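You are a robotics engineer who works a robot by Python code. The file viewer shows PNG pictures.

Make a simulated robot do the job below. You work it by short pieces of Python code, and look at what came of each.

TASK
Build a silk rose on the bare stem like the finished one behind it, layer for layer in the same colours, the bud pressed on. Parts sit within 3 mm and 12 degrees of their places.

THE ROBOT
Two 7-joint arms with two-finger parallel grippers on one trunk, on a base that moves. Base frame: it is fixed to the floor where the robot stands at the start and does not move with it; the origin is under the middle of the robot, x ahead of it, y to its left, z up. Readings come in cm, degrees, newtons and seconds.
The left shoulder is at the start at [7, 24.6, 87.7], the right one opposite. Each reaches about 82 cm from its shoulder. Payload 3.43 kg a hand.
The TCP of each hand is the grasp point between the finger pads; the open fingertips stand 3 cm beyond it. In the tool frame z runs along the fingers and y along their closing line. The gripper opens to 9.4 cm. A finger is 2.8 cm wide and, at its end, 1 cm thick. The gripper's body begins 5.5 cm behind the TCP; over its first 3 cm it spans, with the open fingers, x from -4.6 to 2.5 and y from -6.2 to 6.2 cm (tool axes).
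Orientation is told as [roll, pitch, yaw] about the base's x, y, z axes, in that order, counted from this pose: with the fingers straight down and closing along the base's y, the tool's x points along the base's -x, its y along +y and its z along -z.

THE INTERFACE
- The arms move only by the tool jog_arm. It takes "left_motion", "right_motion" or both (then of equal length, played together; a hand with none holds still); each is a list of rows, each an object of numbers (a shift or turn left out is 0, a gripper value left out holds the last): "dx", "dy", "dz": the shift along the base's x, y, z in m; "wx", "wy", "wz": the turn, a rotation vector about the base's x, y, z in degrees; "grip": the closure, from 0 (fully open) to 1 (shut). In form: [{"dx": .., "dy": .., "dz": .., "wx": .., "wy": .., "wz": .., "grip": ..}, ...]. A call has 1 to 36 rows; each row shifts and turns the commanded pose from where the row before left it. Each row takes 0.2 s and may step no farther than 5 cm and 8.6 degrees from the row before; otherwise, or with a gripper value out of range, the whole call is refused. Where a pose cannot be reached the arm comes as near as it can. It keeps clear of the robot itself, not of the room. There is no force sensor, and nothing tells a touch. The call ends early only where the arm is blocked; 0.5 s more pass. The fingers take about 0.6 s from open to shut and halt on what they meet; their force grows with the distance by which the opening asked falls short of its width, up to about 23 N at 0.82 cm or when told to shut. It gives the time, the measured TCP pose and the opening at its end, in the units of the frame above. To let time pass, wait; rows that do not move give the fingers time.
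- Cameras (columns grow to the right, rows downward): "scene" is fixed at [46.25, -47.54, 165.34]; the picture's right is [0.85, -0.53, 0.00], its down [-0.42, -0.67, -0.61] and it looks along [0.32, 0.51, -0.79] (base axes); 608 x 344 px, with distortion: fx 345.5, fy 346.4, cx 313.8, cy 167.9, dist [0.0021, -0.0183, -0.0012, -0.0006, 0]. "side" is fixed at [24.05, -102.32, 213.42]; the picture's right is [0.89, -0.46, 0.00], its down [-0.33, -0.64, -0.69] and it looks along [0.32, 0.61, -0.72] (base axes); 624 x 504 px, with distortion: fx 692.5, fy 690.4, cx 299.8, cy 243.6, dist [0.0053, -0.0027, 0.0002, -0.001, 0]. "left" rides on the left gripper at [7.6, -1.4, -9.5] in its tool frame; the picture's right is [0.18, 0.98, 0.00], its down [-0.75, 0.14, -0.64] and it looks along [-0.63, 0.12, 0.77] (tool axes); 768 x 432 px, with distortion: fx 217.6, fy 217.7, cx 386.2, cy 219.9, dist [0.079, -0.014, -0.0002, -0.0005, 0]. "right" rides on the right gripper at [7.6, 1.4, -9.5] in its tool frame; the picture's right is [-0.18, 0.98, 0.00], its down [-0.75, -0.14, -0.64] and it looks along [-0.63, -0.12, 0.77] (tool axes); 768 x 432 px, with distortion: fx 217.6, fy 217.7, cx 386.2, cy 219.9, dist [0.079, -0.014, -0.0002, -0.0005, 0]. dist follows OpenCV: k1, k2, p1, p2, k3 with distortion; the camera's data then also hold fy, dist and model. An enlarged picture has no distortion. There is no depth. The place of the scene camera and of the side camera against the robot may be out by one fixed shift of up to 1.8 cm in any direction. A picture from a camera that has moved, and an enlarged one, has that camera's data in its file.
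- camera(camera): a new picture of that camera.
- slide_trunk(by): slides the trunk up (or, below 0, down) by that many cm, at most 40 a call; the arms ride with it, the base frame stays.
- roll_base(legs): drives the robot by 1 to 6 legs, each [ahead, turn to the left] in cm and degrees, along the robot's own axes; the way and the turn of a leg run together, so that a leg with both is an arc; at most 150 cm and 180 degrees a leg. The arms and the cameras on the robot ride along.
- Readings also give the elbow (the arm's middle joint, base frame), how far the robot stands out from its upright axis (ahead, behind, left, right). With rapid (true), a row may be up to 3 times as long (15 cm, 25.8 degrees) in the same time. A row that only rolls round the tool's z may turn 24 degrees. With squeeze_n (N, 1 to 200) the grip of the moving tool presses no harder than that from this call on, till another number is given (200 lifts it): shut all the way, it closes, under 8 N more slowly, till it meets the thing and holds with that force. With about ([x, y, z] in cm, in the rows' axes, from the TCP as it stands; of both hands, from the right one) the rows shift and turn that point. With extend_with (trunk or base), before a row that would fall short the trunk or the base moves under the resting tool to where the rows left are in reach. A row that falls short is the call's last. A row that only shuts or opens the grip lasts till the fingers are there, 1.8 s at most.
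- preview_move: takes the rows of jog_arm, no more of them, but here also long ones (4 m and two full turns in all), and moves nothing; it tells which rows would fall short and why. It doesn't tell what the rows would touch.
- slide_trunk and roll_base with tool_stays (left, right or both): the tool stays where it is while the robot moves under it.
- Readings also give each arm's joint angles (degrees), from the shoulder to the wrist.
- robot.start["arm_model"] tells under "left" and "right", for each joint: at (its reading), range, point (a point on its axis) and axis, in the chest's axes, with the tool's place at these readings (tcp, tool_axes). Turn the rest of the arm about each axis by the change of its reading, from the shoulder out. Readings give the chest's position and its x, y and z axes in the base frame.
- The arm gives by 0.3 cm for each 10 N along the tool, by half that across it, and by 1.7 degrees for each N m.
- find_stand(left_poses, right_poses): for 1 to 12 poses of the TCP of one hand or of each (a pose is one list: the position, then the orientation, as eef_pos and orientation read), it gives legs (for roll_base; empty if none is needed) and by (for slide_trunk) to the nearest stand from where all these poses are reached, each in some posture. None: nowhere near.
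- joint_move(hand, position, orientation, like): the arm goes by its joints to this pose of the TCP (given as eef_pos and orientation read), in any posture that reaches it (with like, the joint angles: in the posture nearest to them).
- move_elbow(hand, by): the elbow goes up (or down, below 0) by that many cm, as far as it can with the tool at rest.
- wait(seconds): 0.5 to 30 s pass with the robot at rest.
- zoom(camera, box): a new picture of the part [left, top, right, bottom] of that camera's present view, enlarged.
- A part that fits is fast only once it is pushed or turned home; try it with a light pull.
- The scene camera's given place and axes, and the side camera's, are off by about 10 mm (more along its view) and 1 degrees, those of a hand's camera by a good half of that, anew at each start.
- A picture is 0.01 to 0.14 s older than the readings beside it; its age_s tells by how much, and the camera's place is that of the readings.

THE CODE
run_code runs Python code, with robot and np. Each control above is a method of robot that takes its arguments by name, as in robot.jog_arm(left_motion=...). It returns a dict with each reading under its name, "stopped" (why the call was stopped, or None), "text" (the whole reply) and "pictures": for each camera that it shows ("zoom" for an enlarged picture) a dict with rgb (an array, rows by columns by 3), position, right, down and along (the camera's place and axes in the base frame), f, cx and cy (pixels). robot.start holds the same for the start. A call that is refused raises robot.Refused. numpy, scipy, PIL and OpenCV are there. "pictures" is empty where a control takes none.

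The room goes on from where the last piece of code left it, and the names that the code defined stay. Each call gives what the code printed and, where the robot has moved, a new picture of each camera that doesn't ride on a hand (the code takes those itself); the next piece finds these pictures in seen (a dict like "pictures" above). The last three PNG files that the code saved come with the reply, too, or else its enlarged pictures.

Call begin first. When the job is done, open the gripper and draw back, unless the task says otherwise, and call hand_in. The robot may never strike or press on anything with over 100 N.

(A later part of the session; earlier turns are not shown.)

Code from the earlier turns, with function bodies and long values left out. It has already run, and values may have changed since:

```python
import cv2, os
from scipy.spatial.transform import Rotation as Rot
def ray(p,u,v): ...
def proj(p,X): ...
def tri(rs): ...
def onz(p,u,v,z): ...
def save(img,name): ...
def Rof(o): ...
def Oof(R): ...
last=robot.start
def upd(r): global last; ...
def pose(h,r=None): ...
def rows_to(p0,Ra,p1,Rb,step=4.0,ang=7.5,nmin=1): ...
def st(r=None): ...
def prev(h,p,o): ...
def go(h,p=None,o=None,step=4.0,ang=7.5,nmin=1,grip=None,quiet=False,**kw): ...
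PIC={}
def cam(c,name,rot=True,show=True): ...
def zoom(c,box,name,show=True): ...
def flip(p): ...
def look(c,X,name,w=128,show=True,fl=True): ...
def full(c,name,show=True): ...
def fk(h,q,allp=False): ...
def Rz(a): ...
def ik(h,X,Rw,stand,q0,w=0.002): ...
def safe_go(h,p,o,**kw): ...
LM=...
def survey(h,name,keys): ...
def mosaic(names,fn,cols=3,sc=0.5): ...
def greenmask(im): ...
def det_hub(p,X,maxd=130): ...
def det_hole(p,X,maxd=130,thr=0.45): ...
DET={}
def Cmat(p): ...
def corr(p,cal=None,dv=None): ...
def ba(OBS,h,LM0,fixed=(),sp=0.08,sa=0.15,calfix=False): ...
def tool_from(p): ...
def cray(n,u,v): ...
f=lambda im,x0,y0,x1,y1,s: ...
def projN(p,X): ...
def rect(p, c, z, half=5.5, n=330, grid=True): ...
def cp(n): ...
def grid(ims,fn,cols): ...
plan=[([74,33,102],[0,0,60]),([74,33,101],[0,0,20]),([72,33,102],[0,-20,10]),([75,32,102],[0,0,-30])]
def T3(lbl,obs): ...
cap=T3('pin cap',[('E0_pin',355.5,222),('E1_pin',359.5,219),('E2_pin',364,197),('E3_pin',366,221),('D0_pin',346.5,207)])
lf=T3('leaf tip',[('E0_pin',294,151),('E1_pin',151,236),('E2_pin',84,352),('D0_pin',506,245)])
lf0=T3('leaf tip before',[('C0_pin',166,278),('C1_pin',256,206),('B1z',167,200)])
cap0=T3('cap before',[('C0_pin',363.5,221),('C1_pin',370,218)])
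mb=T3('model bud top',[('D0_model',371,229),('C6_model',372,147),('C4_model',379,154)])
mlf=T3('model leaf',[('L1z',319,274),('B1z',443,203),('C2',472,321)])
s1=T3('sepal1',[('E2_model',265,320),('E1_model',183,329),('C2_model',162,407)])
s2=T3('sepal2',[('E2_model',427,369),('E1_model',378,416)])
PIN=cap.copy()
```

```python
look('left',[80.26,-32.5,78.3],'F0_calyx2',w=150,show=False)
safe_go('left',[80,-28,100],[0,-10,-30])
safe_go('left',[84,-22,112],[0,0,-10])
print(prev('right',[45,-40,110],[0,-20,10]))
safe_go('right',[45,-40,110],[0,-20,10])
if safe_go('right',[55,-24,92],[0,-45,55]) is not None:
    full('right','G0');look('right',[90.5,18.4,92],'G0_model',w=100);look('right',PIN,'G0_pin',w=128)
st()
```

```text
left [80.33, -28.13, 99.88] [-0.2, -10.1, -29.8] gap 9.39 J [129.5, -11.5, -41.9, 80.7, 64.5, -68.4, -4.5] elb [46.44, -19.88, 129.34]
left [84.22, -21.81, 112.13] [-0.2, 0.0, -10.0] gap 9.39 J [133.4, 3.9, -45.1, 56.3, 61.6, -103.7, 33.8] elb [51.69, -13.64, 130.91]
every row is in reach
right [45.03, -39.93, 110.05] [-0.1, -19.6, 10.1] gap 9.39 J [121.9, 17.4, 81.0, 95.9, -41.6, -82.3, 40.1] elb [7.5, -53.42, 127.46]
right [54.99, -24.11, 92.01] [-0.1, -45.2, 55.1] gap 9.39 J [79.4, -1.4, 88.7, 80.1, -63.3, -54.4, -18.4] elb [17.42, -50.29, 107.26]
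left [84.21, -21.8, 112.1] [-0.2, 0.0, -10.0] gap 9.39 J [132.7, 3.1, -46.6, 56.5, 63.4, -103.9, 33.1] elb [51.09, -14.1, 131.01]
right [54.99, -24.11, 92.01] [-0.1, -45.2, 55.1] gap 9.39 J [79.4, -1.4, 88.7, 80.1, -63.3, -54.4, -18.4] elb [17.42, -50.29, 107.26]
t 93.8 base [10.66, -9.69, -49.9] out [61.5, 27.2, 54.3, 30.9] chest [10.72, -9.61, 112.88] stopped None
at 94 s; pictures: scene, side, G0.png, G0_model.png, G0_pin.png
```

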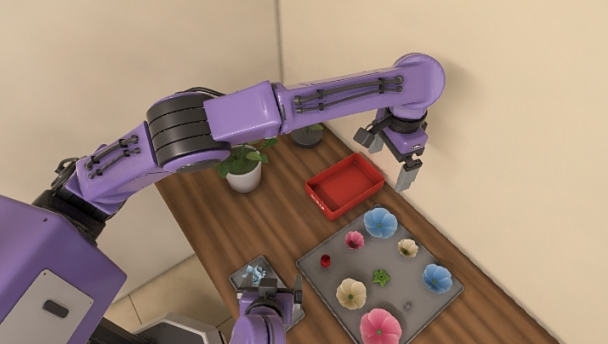

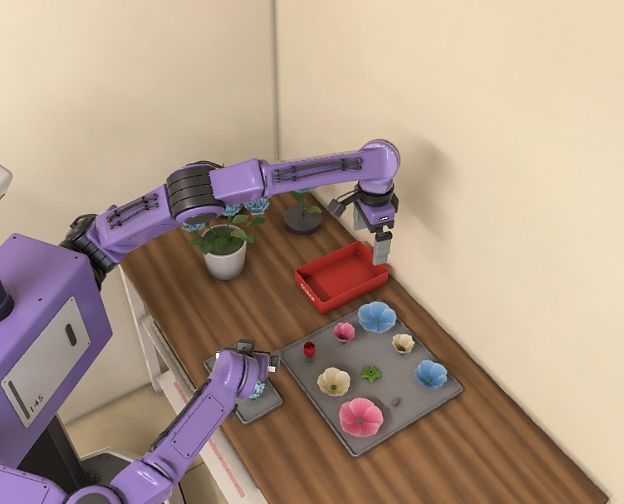

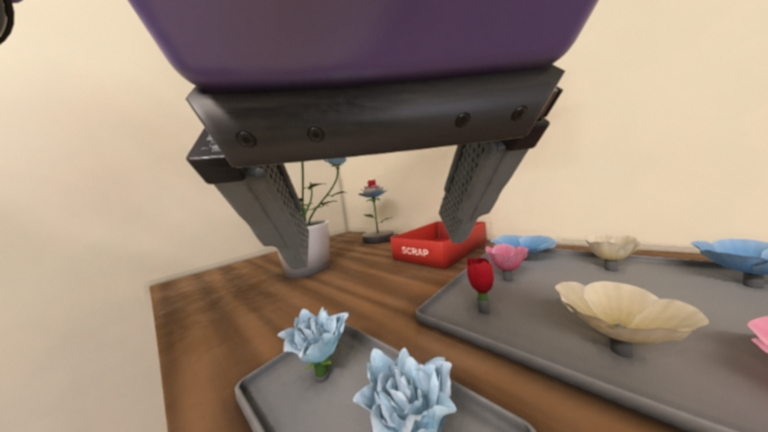

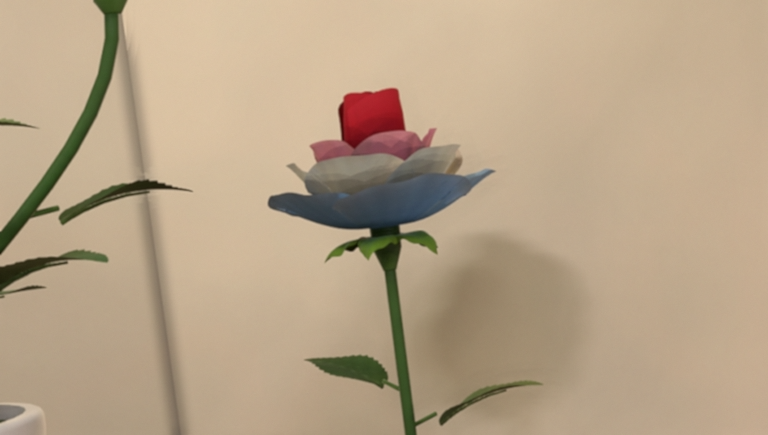

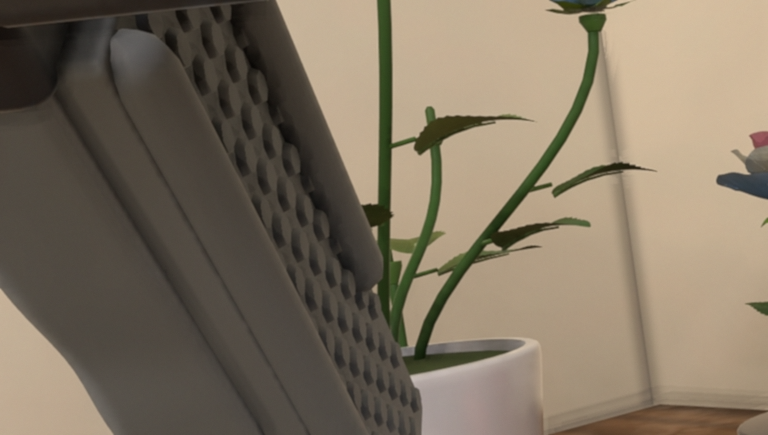

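```python
look('right',[70,-22.3,81],'G0_bud',show=False);look('right',[70.5,-32.5,81],'G0_cream',w=200,show=False);look('right',[79.3,-22,81],'G0_spink',show=False)
if safe_go('right',[60,-23,92],[0,-45,68]) is not None:
    full('right','G1',show=False);look('right',PIN,'G1_pin',w=128,show=False);look('right',[90.5,18.4,92],'G1_model',w=128,show=False)
mosaic(['G0_bud','G0_cream','G0_spink','G1_pin','G1','F0_calyx2'],'m.png',2,1)
```

```text
right [59.97, -22.87, 91.98] [0.0, -45.2, 68.2] gap 9.39 J [76.4, -19.0, 95.2, 49.0, -47.3, -73.3, -40.5] elb [22.02, -42.55, 106.76]
at 95 s; pictures: scene, side, m.png
```

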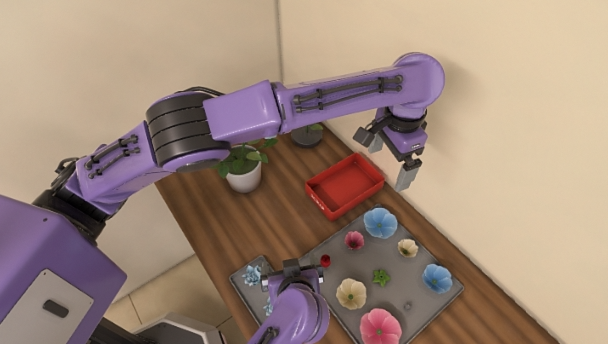

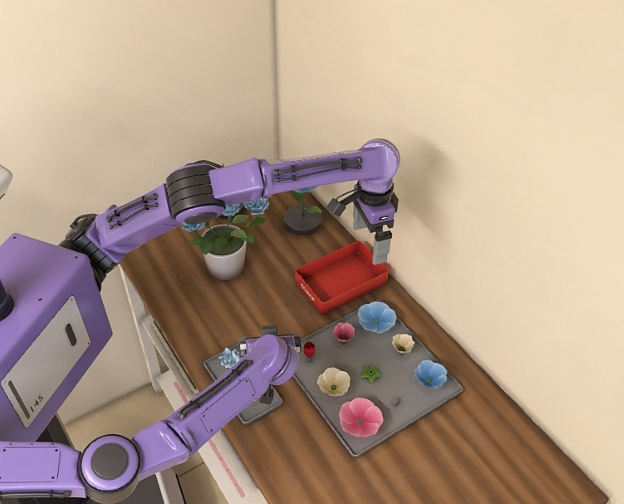

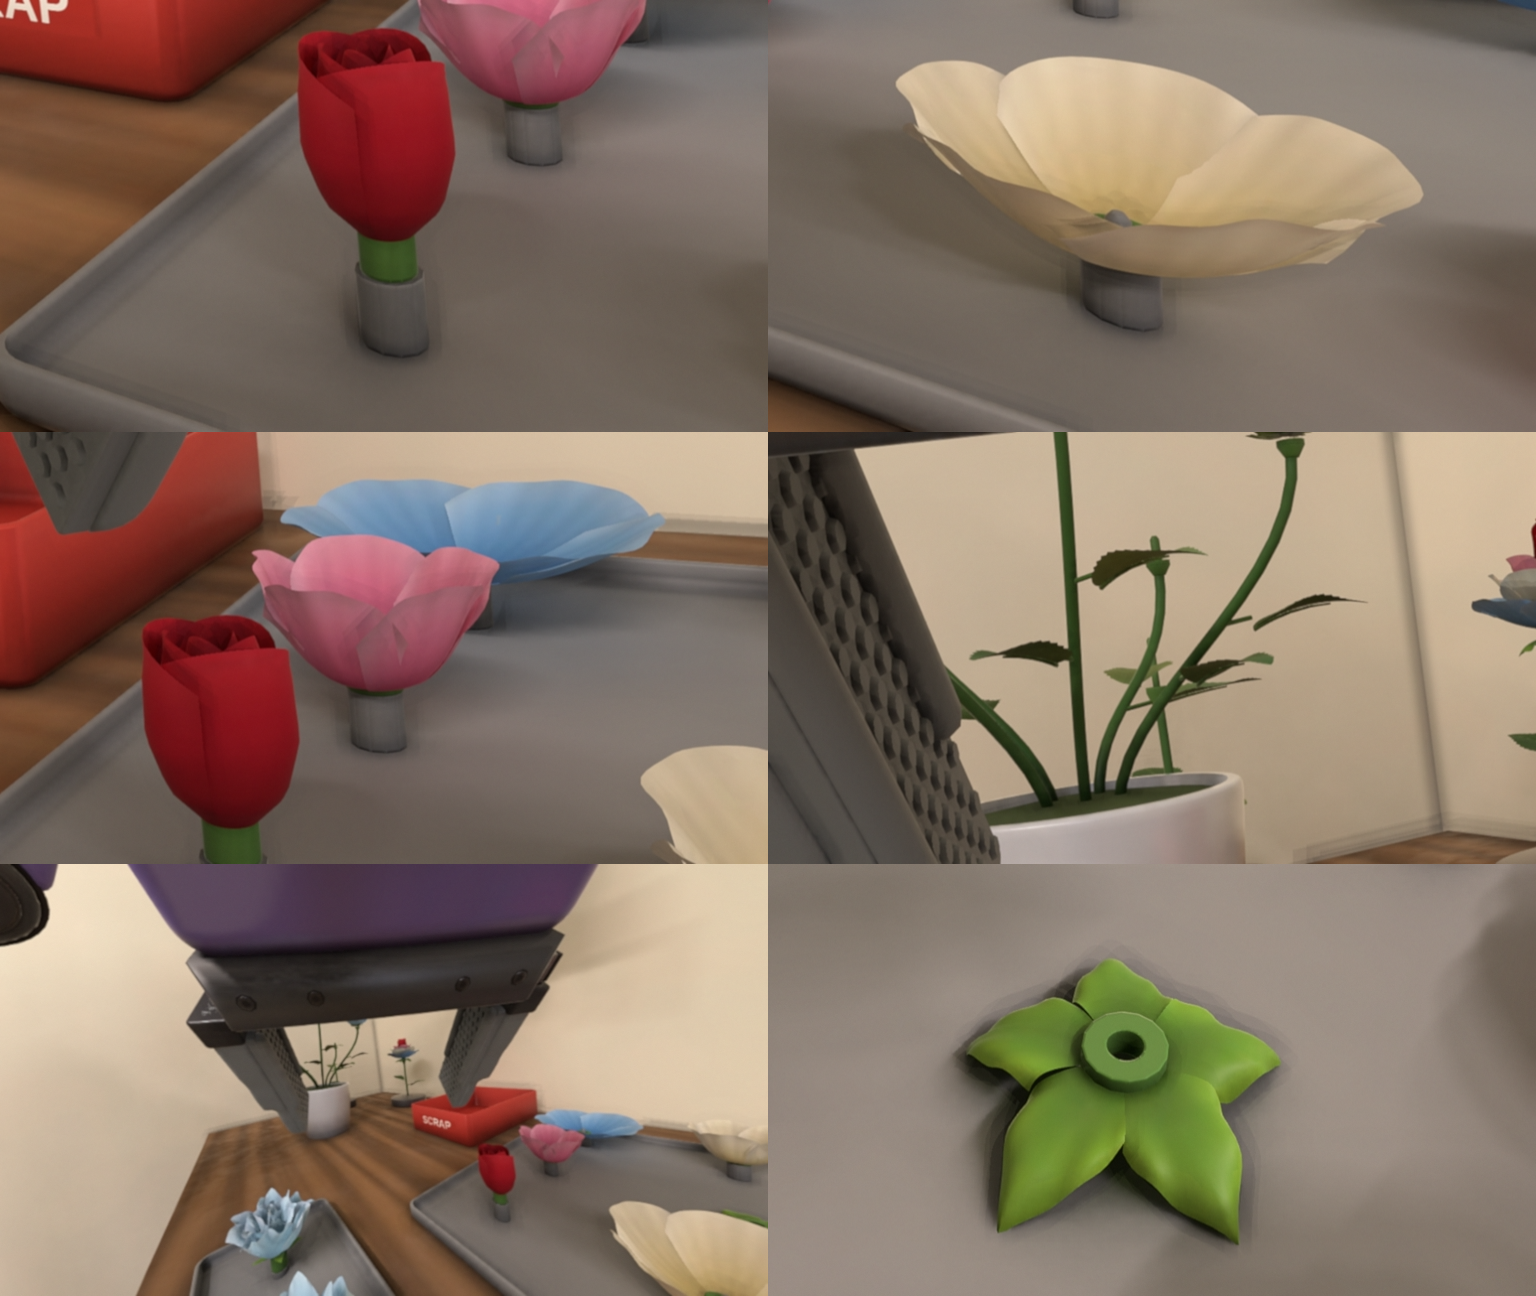

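```python
safe_go('right',[56.5,-23,92],[0,-45,68])
look('right',PIN,'G2_pin',w=128,show=False)
def tl(X,h='left'):
    T,Rt=pose(h);return T+Rt@np.array(X,float)
look('left',tl([0,4.7,2]),'fL',show=False);look('left',tl([0,-4.7,2]),'fR',show=False)
look('right',tl([0,0,0]),'fside',w=160,show=False)
mosaic(['G2_pin','fside','fL','fR'],'m.png',2,1)
def rect_inv(n,c,z,half,npx,u,v):
    k=(npx-1)/2/half;X=np.array([c[0]+half-v/k,c[1]+half-u/k,z]);return proj(cp(n),X)
def rr(n,u,v): return (n,*rect_inv(n,LM['calyx'],77.9,3.3,330,u,v))
tips=[]
for a,b in [((1088-990,62),(231,368)),((1027-990,187),(470,379)),((1136-990,292),None),((1271-990,219),(511,201)),((1240-990,68),(199,191))]:
    pass
for nm,a,b in [('t100',(37,187),(231,368)),('t171',(146,292),(470,379)),('t245',(281,219),(511,201)),('t33',(98,62),(199,191))]:
    X=T3(nm,[rr('A3_calyx',*a),('F0_calyx2',*b)]);print(X-LM['calyx'])
print(T3('hole',[('A3_calyx',*DET['A3','calyx'][0]),('F0_calyx2',357.5,181)]))
print('peg base',onz(cp('F0_peg'),349,241,77.9),onz(cp('F0_peg'),357,169,79.6),onz(cp('F0_peg'),364,133,80.4))
```

```text
right [56.63, -23.13, 91.98] [0.0, -44.6, 67.6] gap 9.39 J [76.9, -9.9, 93.1, 64.9, -50.8, -68.7, -34.3] elb [20.11, -46.47, 106.69]
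t100 [ 79.79 -29.98  78.28] [0.02, 0.02]
[-0.47  2.51 -0.93]
t171 [ 77.7  -32.14  78.31] [0.02, 0.02]
[-2.56  0.35 -0.9 ]
t245 [ 79.15 -34.82  78.22] [0.01, 0.01]
[-1.1  -2.33 -0.99]
t33 [ 82.23 -31.22  78.34] [0.06, 0.06]
[ 1.97  1.27 -0.88]
hole [ 80.26 -32.5   79.2 ] [0.02, 0.02]
[ 80.26 -32.5   79.2 ]
peg base [ 80.82 -42.06  77.9 ] [ 80.7  -41.58  79.6 ] [ 80.62 -41.4   80.4 ]
at 96 s; pictures: scene, side, m.png
```

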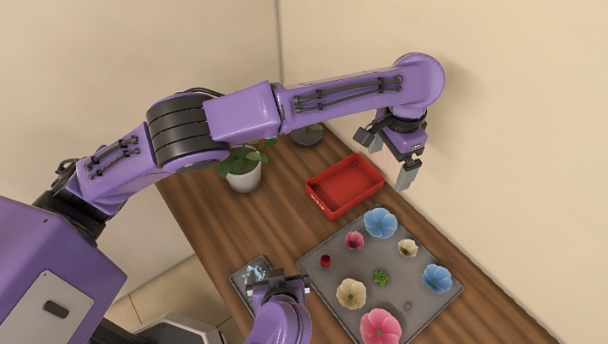

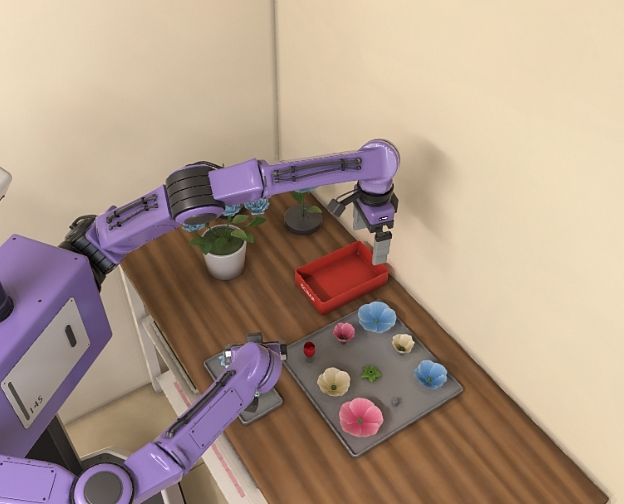

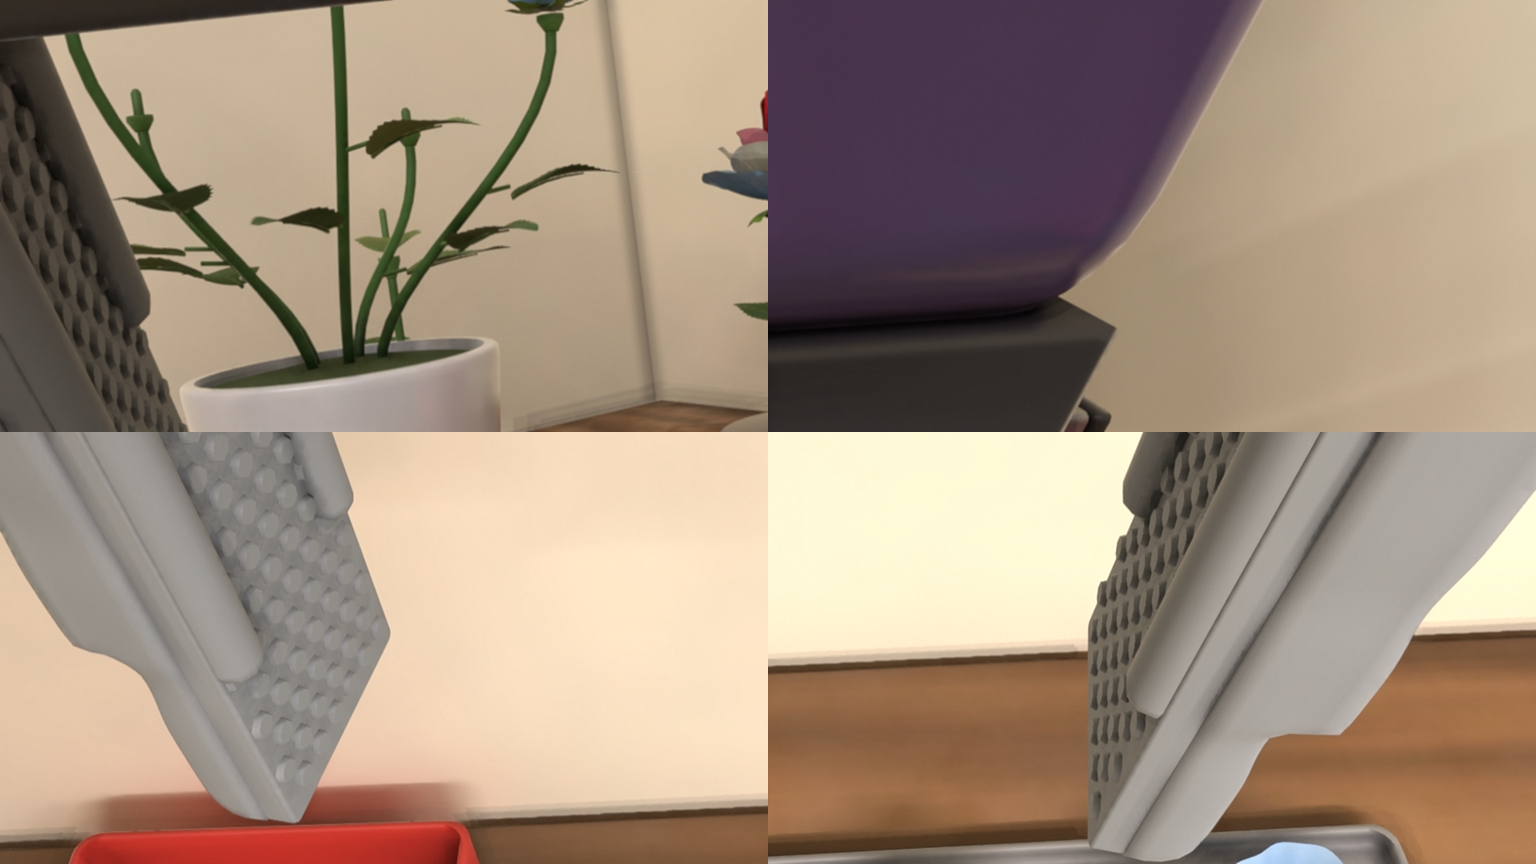

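```python
def tray(n,u,v):
    p=PIC[n];T,Rt=tool_from(p);o,d=ray(corr(p),u,v);return Rt.T@(o-T),Rt.T@d
def tplane(n,u,v,ax,val):
    o,d=tray(n,u,v);return o+d*(val-o[ax])/d[ax]
for n,uv,y in [('fL',(299,389),4.7),('fL',(390,200),4.7),('fR',(321,414),-4.7),('fR',(320,193),-4.7)]:
    print(n,tplane(n,*uv,2,3.0),tplane(n,*uv,1,y))
print('cam in tool',tray('fL',0,0)[0])
mosaic(['A1_peg','A4_peg','A12_peg','A8_peg'],'m.png',2,1)
mosaic(['A1_bud','A4_bud','A5_bud','A8_bud'],'m2.png',2,1)
```

```text
fL [1.29 4.81 3.  ] [1.4  4.7  2.78]
fL [-1.44  4.83  3.  ] [-1.26  4.7   2.74]
fR [ 1.32 -4.81  3.  ] [ 1.55 -4.7   2.53]
fR [-1.38 -4.8   3.  ] [-1.08 -4.7   2.56]
cam in tool [ 7.66 -1.86 -9.95]
at 96 s; pictures: m.png, m2.png
```

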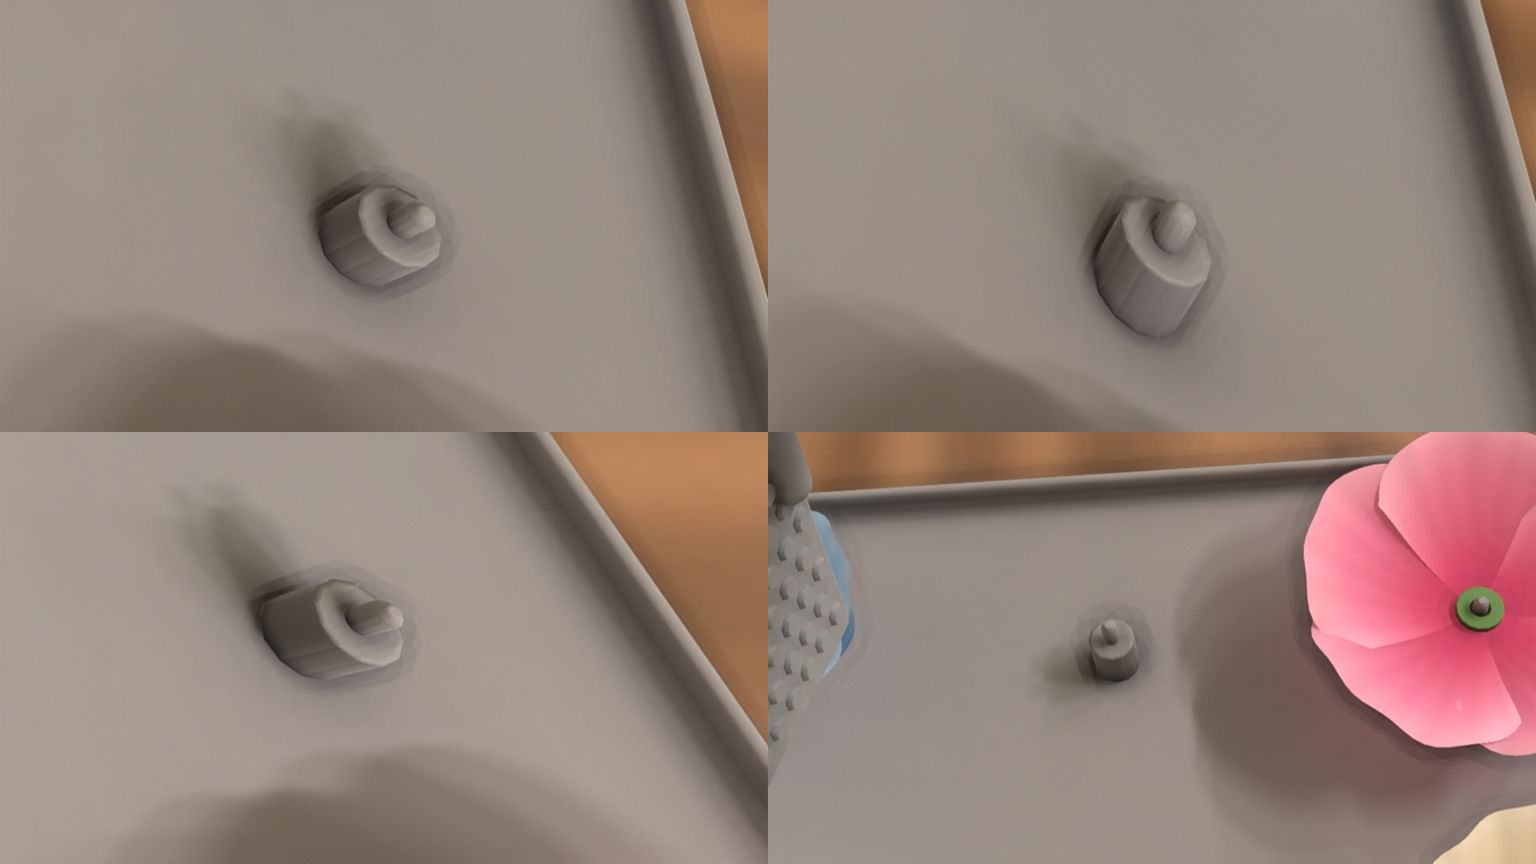

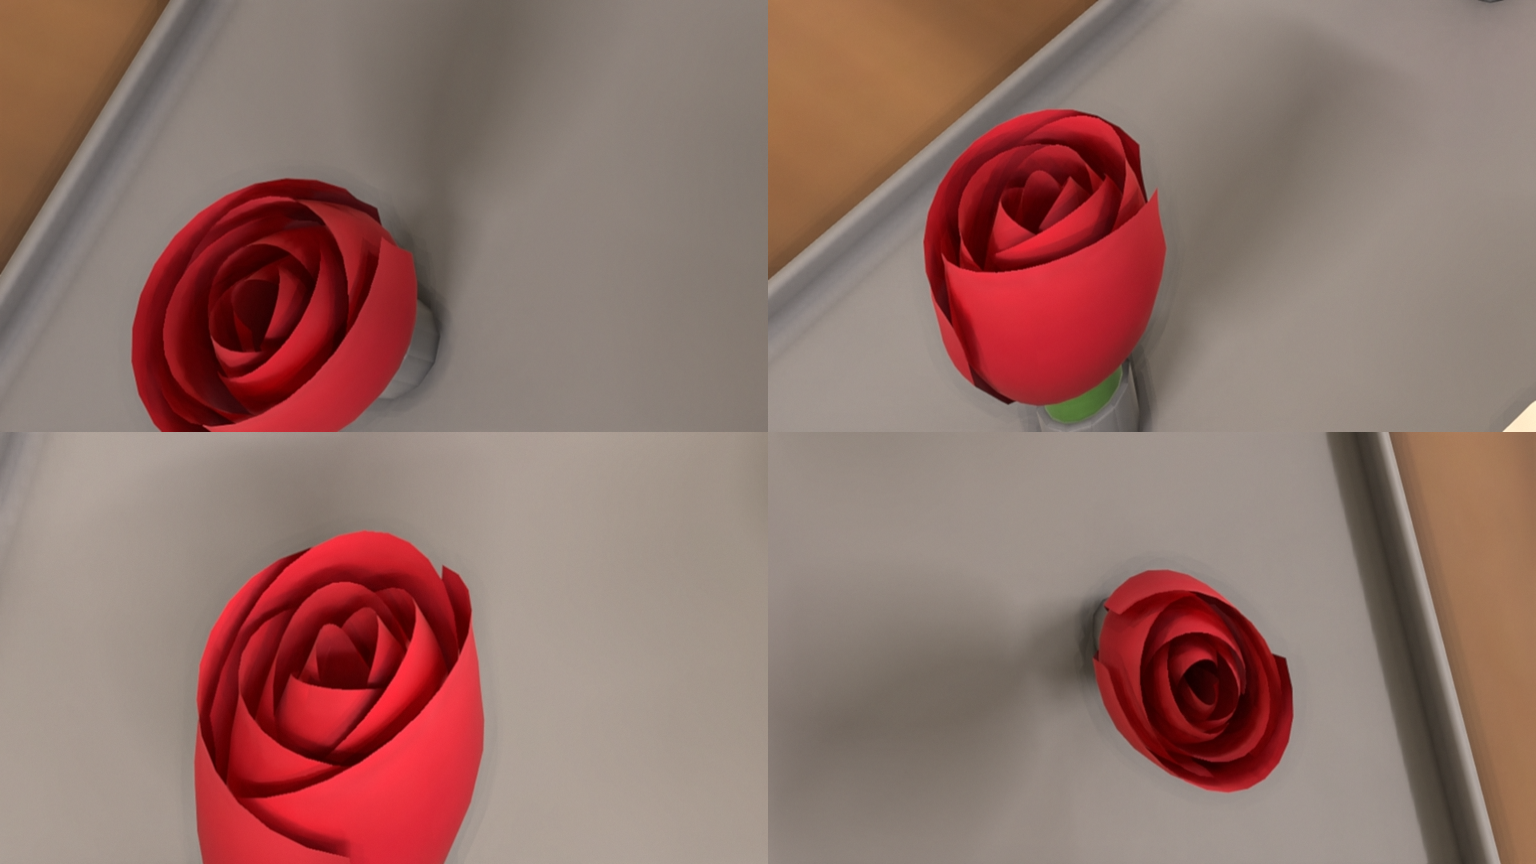

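```python
T3('peg base',[('A1_peg',359,247),('A4_peg',371,286),('A12_peg',303,203),('A8_peg',348,228),('F0_peg',349,241)])
T3('peg top',[('A1_peg',400,226),('A4_peg',398,240),('A12_peg',359,190),('A8_peg',343,207),('F0_peg',357,169)])
T3('peg cap',[('A1_peg',419,218),('A4_peg',410,217),('A12_peg',384,185),('A8_peg',341,197),('F0_peg',364,134)])
bt=T3('bud top',[('A1_bud',252,308),('A4_bud',270,190),('A5_bud',340,212),('A8_bud',433,250)])
T3('bud corner',[('A4_bud',390,188),('A8_bud',325,226)])
print('bud neck',onz(cp('A4_bud'),314,388,79.7))
```

```text
peg base [ 80.76 -41.62  78.29] [0.02, 0.11, 0.05, 0.06, 0.16]
peg top [ 80.75 -41.59  79.64] [0.01, 0.05, 0.02, 0.04, 0.06]
peg cap [ 80.71 -41.54  80.3 ] [0.01, 0.03, 0.03, 0.04, 0.03]
bud top [ 69.76 -22.68  84.07] [0.04, 0.06, 0.02, 0.08]
bud corner [ 71.14 -22.81  82.52] [0.03, 0.03]
bud neck [ 69.75 -22.6   79.7 ]
at 96 s; pictures: none, as the robot has not moved
```

```python
def tnow(h='left'):
    p=robot.camera(camera=h)['pictures'][h];p['cam']=h
    return tool_from(p)
def nudge(d=(0,0,0),w=(0,0,0),n=1,grip=None,h='left',**kw):
    d=np.array(d,float);w=np.array(w,float)
    n=int(max(n,np.ceil(np.linalg.norm(d)/4),np.ceil(np.linalg.norm(w)/7.5)))
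    rows=[dict(dx=d[0]/n/100,dy=d[1]/n/100,dz=d[2]/n/100,wx=w[0]/n,wy=w[1]/n,wz=w[2]/n) for _ in range(n)]
    if grip is not None: rows[0]['grip']=grip
    r=upd(robot.jog_arm(**{h+'_motion':rows},**kw))
    if r['stopped']: print('STOPPED',r['stopped'])
    return r
def rep(lbl=''):
    T,Rt=tnow();print(lbl,'TCP',T,'ori',Oof(Rt),'eef',last['left_eef_pos'],'gap',last['left_finger_gap'],'t',last['time']);return T,Rt
def servo(p,o,n=1,it=2,tol=0.06):
    for i in range(it):
        T,Rt=tnow();d=np.array(p)-T;w=Rot.from_matrix(Rof(o)@Rt.T).as_rotvec(degrees=True)
        if np.linalg.norm(d)<tol and np.linalg.norm(w)<0.3: break
        nudge(d,w,n if i==0 else 1)
    return rep('servo')
def dirv(a): return np.array([np.cos(np.radians(a)),np.sin(np.radians(a)),0])
G=LM['calyx']+0.29*dirv(245.7);YAW=-24.3
safe_go('left',[G[0],G[1],94],[0,0,YAW],grip=0.30)
servo([G[0],G[1],85],[0,0,YAW],n=5)
full('left','H0');look('left',LM['calyx'],'H0_calyx',w=200)
e=det_hole(PIC['H0_calyx'],LM['calyx']);print(e, onz(cp('H0_calyx'),*e[0],79.2),LM['calyx'])
```

```text
left [79.98, -33.06, 94.16] [0.1, 0.1, -24.4] gap 6.6 J [116.1, -6.2, -38.0, 60.2, 62.4, -80.9, 18.0] elb [50.59, -20.51, 123.39]
servo TCP [ 80.03 -32.78  85.07] ori [ -0.08  -0.18 -24.28] eef [80.09, -32.71, 85.03] gap 6.6 t 99.4
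((362.8997497558594, 229.8224334716797), (22.3544864654541, 24.809961318969727), 80.0019760131836) [ 80.27 -32.52  79.2 ] [ 80.26 -32.49  79.21]
at 99 s; pictures: scene, side, H0.png, H0_calyx.png
```

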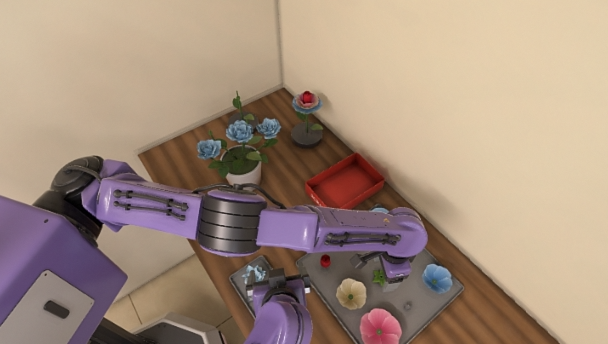

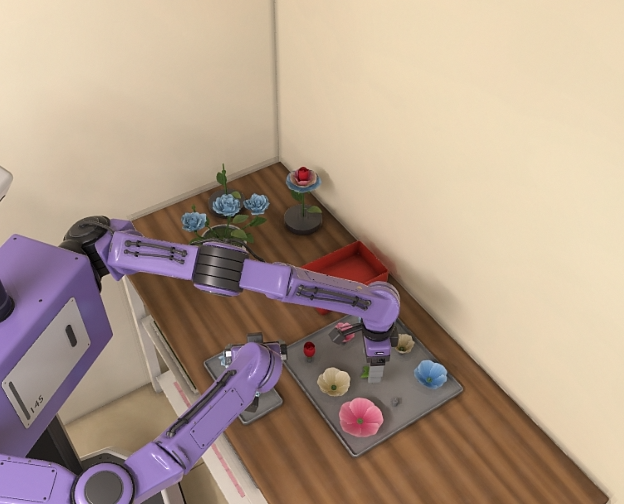

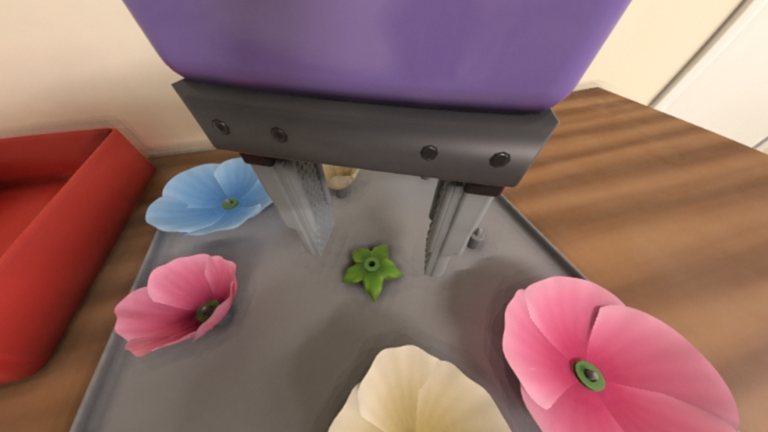

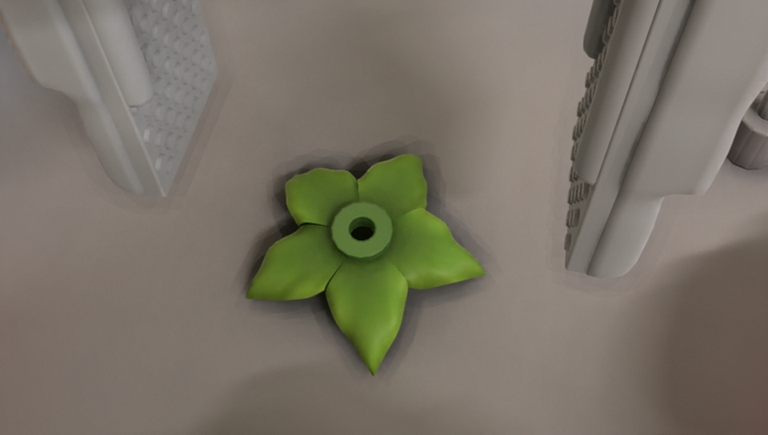

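```python
servo([G[0],G[1],82.0],[0,0,YAW],n=5,it=1)
servo([G[0],G[1],81.37],[0,0,YAW],n=2,it=2)
look('left',LM['calyx'],'H1_calyx',w=200);look('right',LM['calyx'],'H1_r',w=128)
e=det_hole(PIC['H1_calyx'],LM['calyx']);print(e, onz(cp('H1_calyx'),*e[0],79.2),tplane('H1_calyx',*e[0],2,81.37-79.2))
```

```text
servo TCP [ 80.13 -32.74  81.96] ori [ -0.04   0.29 -24.25] eef [80.22, -32.68, 81.99] gap 6.6 t 100.9
servo TCP [ 80.09 -32.83  81.42] ori [ -0.1   -0.18 -24.31] eef [80.11, -32.79, 81.34] gap 6.6 t 102.3
((361.2677307128906, 228.34803771972656), (23.864225387573242, 29.0240421295166), 76.79875183105469) [ 80.33 -32.57  79.2 ] [-0.07  0.34  2.17]
at 102 s; pictures: scene, side, H1_calyx.png, H1_r.png
```

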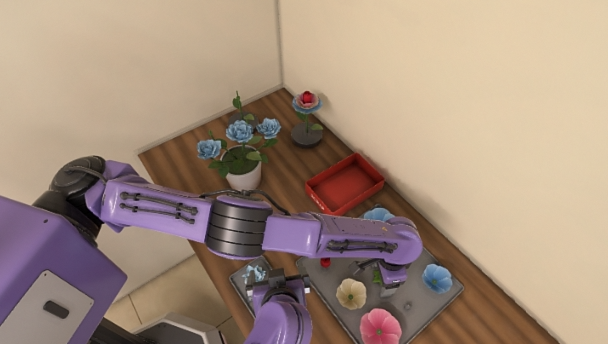

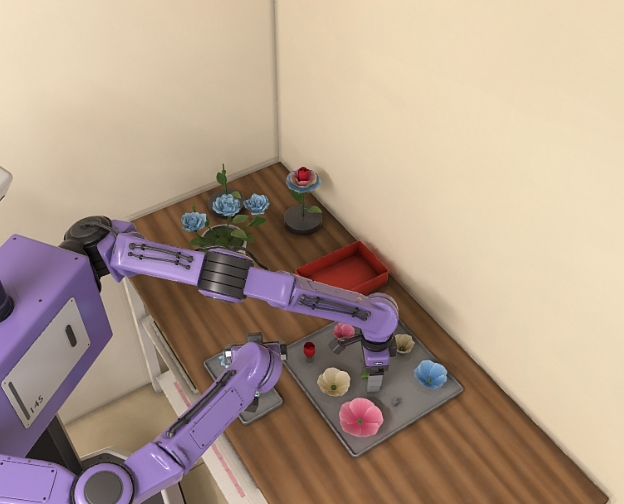

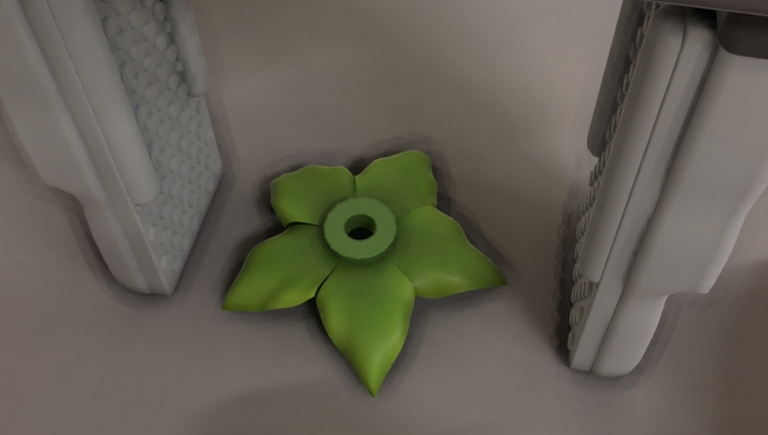

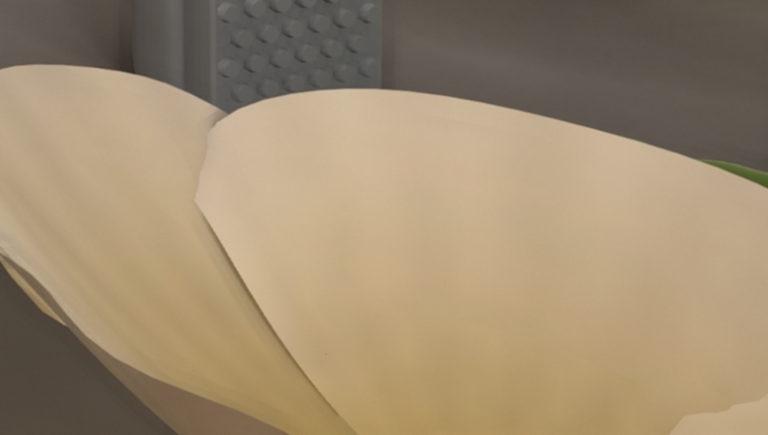

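```python
def gr(gap): return float(np.clip(1-gap/9.4,0,1))
def close(g0,g1,n=6,N=5,final=1.0):
    rows=[{'grip':gr(g)} for g in np.linspace(g0,g1,n)]+[{'grip':final}]+[{}]*2
    rows=[dict(dx=0,**r) for r in rows]
    r=upd(robot.jog_arm(left_motion=rows,squeeze_n=N));print('gap',r['left_finger_gap'],r['stopped'])
close(6.0,4.0,6,5)
look('left',LM['calyx'],'H2_calyx',w=200);rep()
```

```text
gap 4.79 None
 TCP [ 80.1  -32.81  81.41] ori [ -0.07  -0.12 -24.27] eef [80.22, -32.65, 81.37] gap 4.79 t 105.2
at 105 s; pictures: scene, side, H2_calyx.png
```

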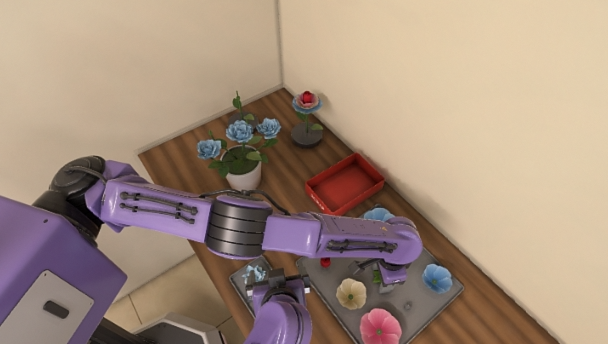

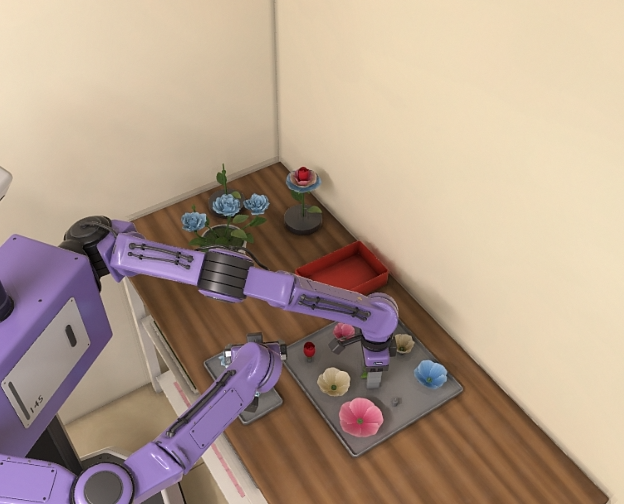

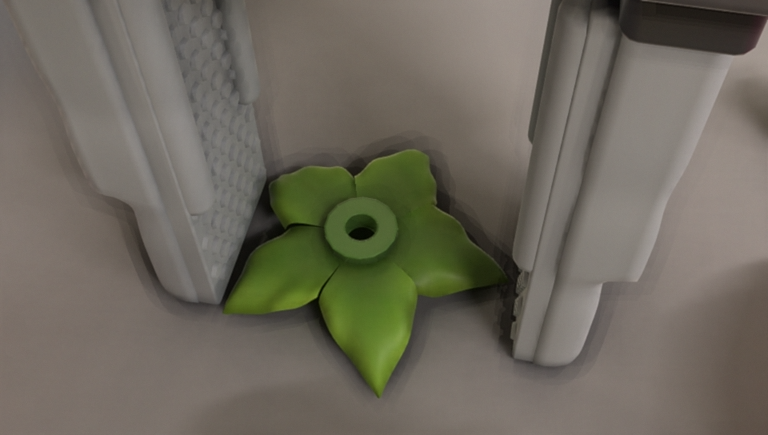

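```python
nudge([0,0,2],n=6)
look('left',tl([0,0.3,2.2]),'H3_calyx',w=200);rep()
for n in ('H2_calyx','H3_calyx'):
    p=PIC[n];T,Rt=tool_from(p);e=det_hole(p,T+Rt@np.array([0,0.3,2.2]));print(e,tplane(n,*e[0],2,2.12))
```

```text
TCP [ 80.13 -32.72  83.28] ori [ -0.14  -0.29 -24.27] eef [80.16, -32.73, 83.32] gap 4.79 t 106.8
((363.5506591796875, 229.49623107910156), (20.878324508666992, 27.987220764160156), 64.68667602539062) [-0.03  0.26  2.12]
((360.256103515625, 230.9203643798828), (22.05478286743164, 28.912052154541016), 72.03573608398438) [-0.04  0.27  2.12]
at 107 s; pictures: scene, side, H3_calyx.png
```

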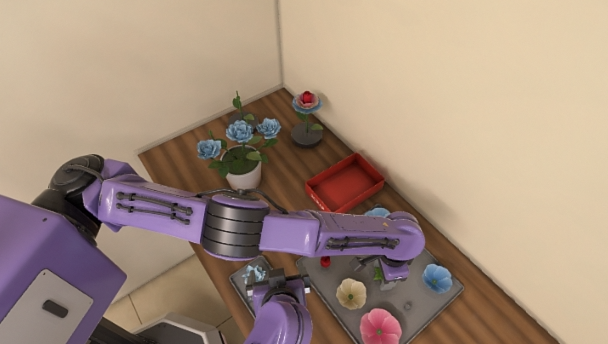

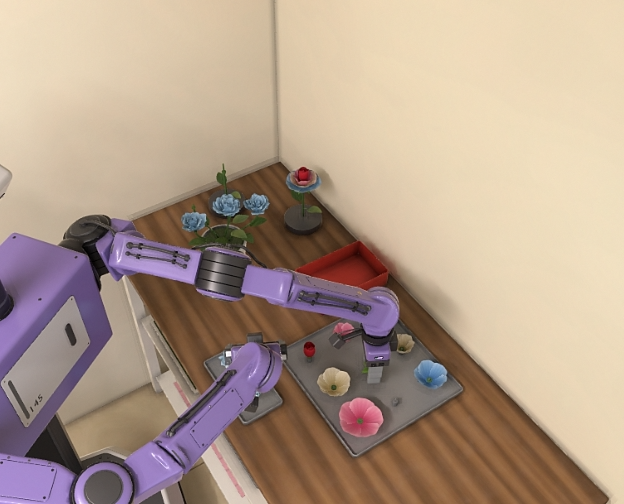

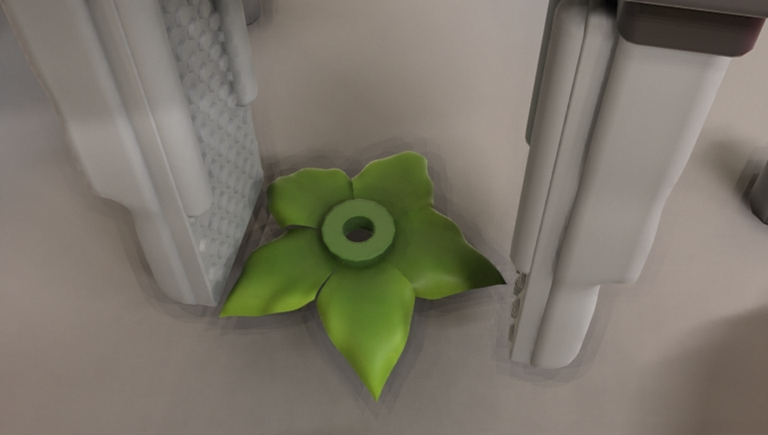

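```python
nudge([0,0,10],n=8)
def carry_to_stem(yaw,z=104,off=(0,0)):
    for p_,o_ in [([80,-22,113],[0,0,-10]),([79,5,115],[0,0,yaw/2]),([76,28,114],[0,0,yaw]),([PIN[0]+off[0],PIN[1]+off[1],z],[0,0,yaw])]:
        if safe_go('left',p_,o_,step=2.5,ang=5,quiet=True) is None: return False
    return True
YAW=4.7
carry_to_stem(YAW,102)
rep();full('left','I0');look('left',PIN+[0,0,2],'I0z',w=170);look('right',PIN+[0,0,2],'I0r',w=128)
```

```text
TCP [ 74.64  34.53 102.12] ori [-0.2  -0.41  4.87] eef [74.67, 34.37, 101.99] gap 4.78 t 118.8
at 119 s; pictures: scene, side, I0.png, I0z.png, I0r.png
```

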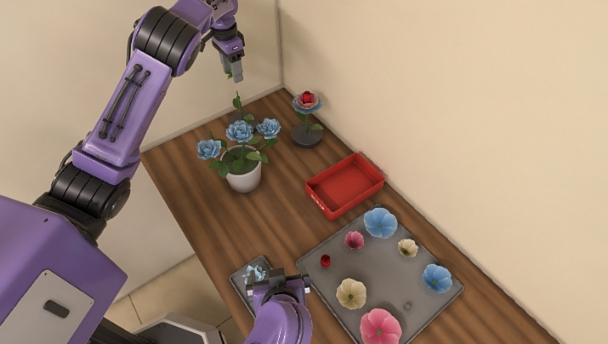

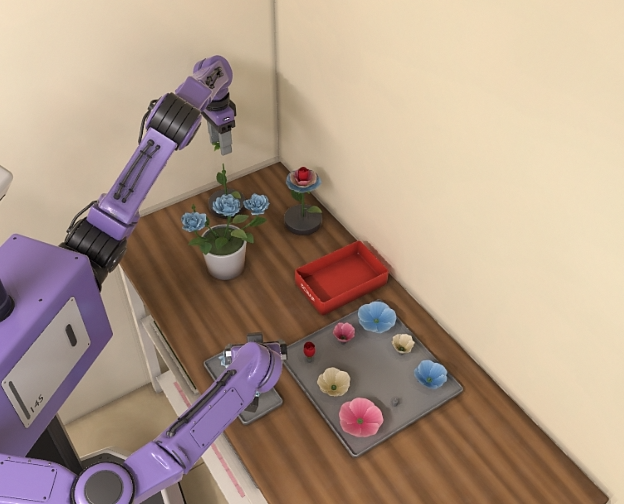

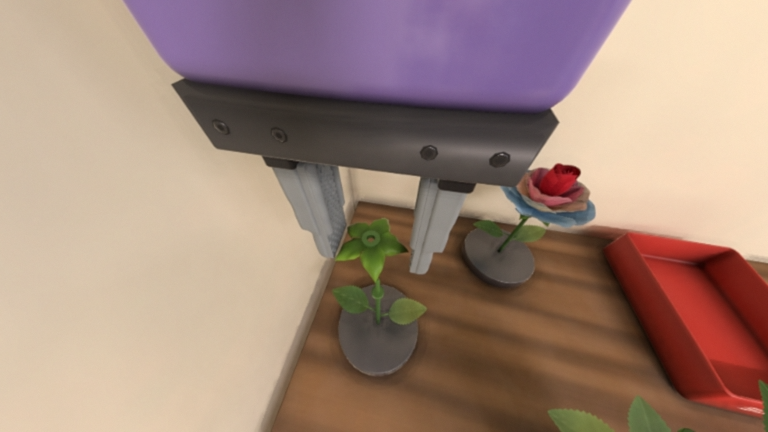

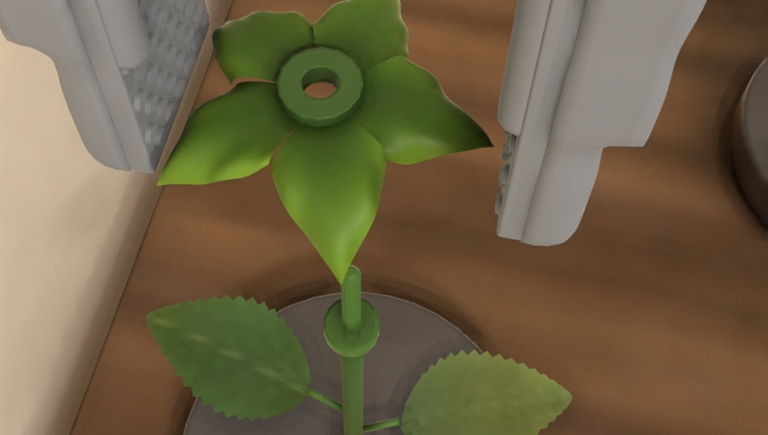

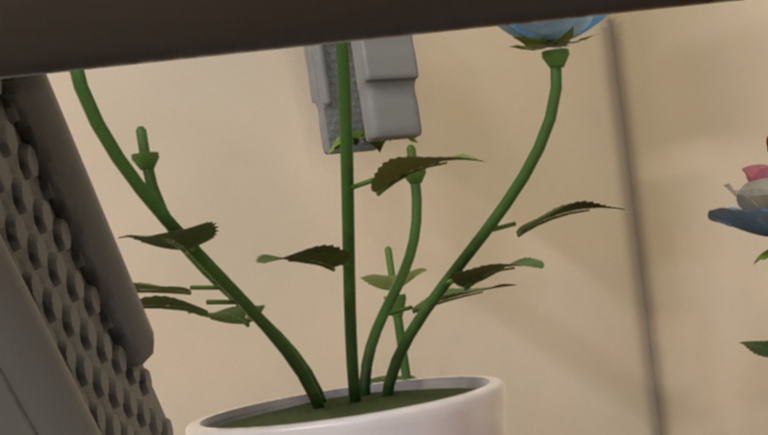

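```python
def tcam(p):
    # camera expressed in the tool frame
    T,Rt=tool_from(p);q=corr(p);q['position']=Rt.T@(q['position']-T)
    for k in('right','down','along'): q[k]=Rt.T@q[k]
    return q
def circ(c,r,nrm=(0,0,1),n=72):
    nrm=np.array(nrm,float);nrm/=np.linalg.norm(nrm);a=np.cross(nrm,[0,1,0]);a/=np.linalg.norm(a);b=np.cross(nrm,a)
    t=np.linspace(0,2*np.pi,n,endpoint=False)[:,None];return np.array(c)+r*(np.cos(t)*a+np.sin(t)*b)
def ov(q,curves,centre,w=192,h=144,s=4,gain=1.0):
    u=proj(q,centre);x0,y0=int(u[0]-w/2),int(u[1]-h/2)
    M=np.array([[s,0,-x0*s],[0,s,-y0*s]],float)
    im=cv2.warpAffine(q['rgb'],M,(w*s,h*s),flags=cv2.INTER_CUBIC)
    im=np.clip(im.astype(float)*gain,0,255).astype(np.uint8)
    for c,col in curves:
        for a in (projN(q,c)-[x0,y0])*s: cv2.circle(im,(int(a[0]*16),int(a[1]*16)),16,col,-1,cv2.LINE_AA,4)
    return im
from scipy.ndimage import map_coordinates,gaussian_filter
from scipy.optimize import minimize
def edge_score(q,c,r,nrm,G):
    a=projN(q,circ(c,r-0.012,nrm,120));b=projN(q,circ(c,r+0.012,nrm,120))
    d=np.stack([map_coordinates(G[k],a[:,::-1].T,order=1)-map_coordinates(G[k],b[:,::-1].T,order=1) for k in range(3)],1)
    return np.sqrt(np.linalg.norm(d,axis=1)+1e-6).mean()
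def fit_ring(q,c0,radii,z=None,nrm=(0,0,1),freer=False):
    c=np.array(c0,float);radii=np.array(radii,float)
    for sg in(2.5,1.0):
        G=[gaussian_filter(q['rgb'][...,k].astype(float),sg) for k in range(3)]
        def f(x):
            rr_=radii+(x[2:] if freer else 0)
            return -sum(edge_score(q,c+[x[0],x[1],0],r,nrm,G) for r in rr_)
        n=2+len(radii)*freer
        s=minimize(f,np.zeros(n),method='Nelder-Mead',options=dict(initial_simplex=np.vstack([np.zeros(n),0.03*np.eye(n)]),xatol=1e-3,fatol=1e-4))
        c=c+[s.x[0],s.x[1],0]
    return c,radii+(s.x[2:] if freer else 0)
def pin_curves(P,tr=lambda X:X):
    return [(tr(circ(P,0.2,n=24)),(255,0,0)),(tr(circ([P[0],P[1],91.09],0.2,n=24)),(255,0,0)),(tr(circ([P[0],P[1],91.09],0.58,n=36)),(255,255,0))]
look('left',tl([0,0.27,2.1]),'I0h',show=False);look('left',PIN,'I0p',show=False)
q=tcam(PIC['I0h']);H,rad=fit_ring(q,[-0.04,0.27,2.12],[0.26,0.63],freer=True);print(H,rad.round(3))
q2=cp('H0_calyx');H0,rad0=fit_ring(q2,LM['calyx'],[0.26,0.63],freer=True);print(H0,rad0.round(3))
a=ov(q,[(circ(H,r),(255,0,0)) for r in rad],H)
b=ov(cp('I0p'),pin_curves(PIN),PIN-[0,0,1.2])
save(np.hstack([a,b]),'m.png')
```

```text
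[-0.08  0.32  2.12] [0.27 0.62]
[ 80.3  -32.5   79.21] [0.27 0.61]
at 119 s; pictures: m.png
```

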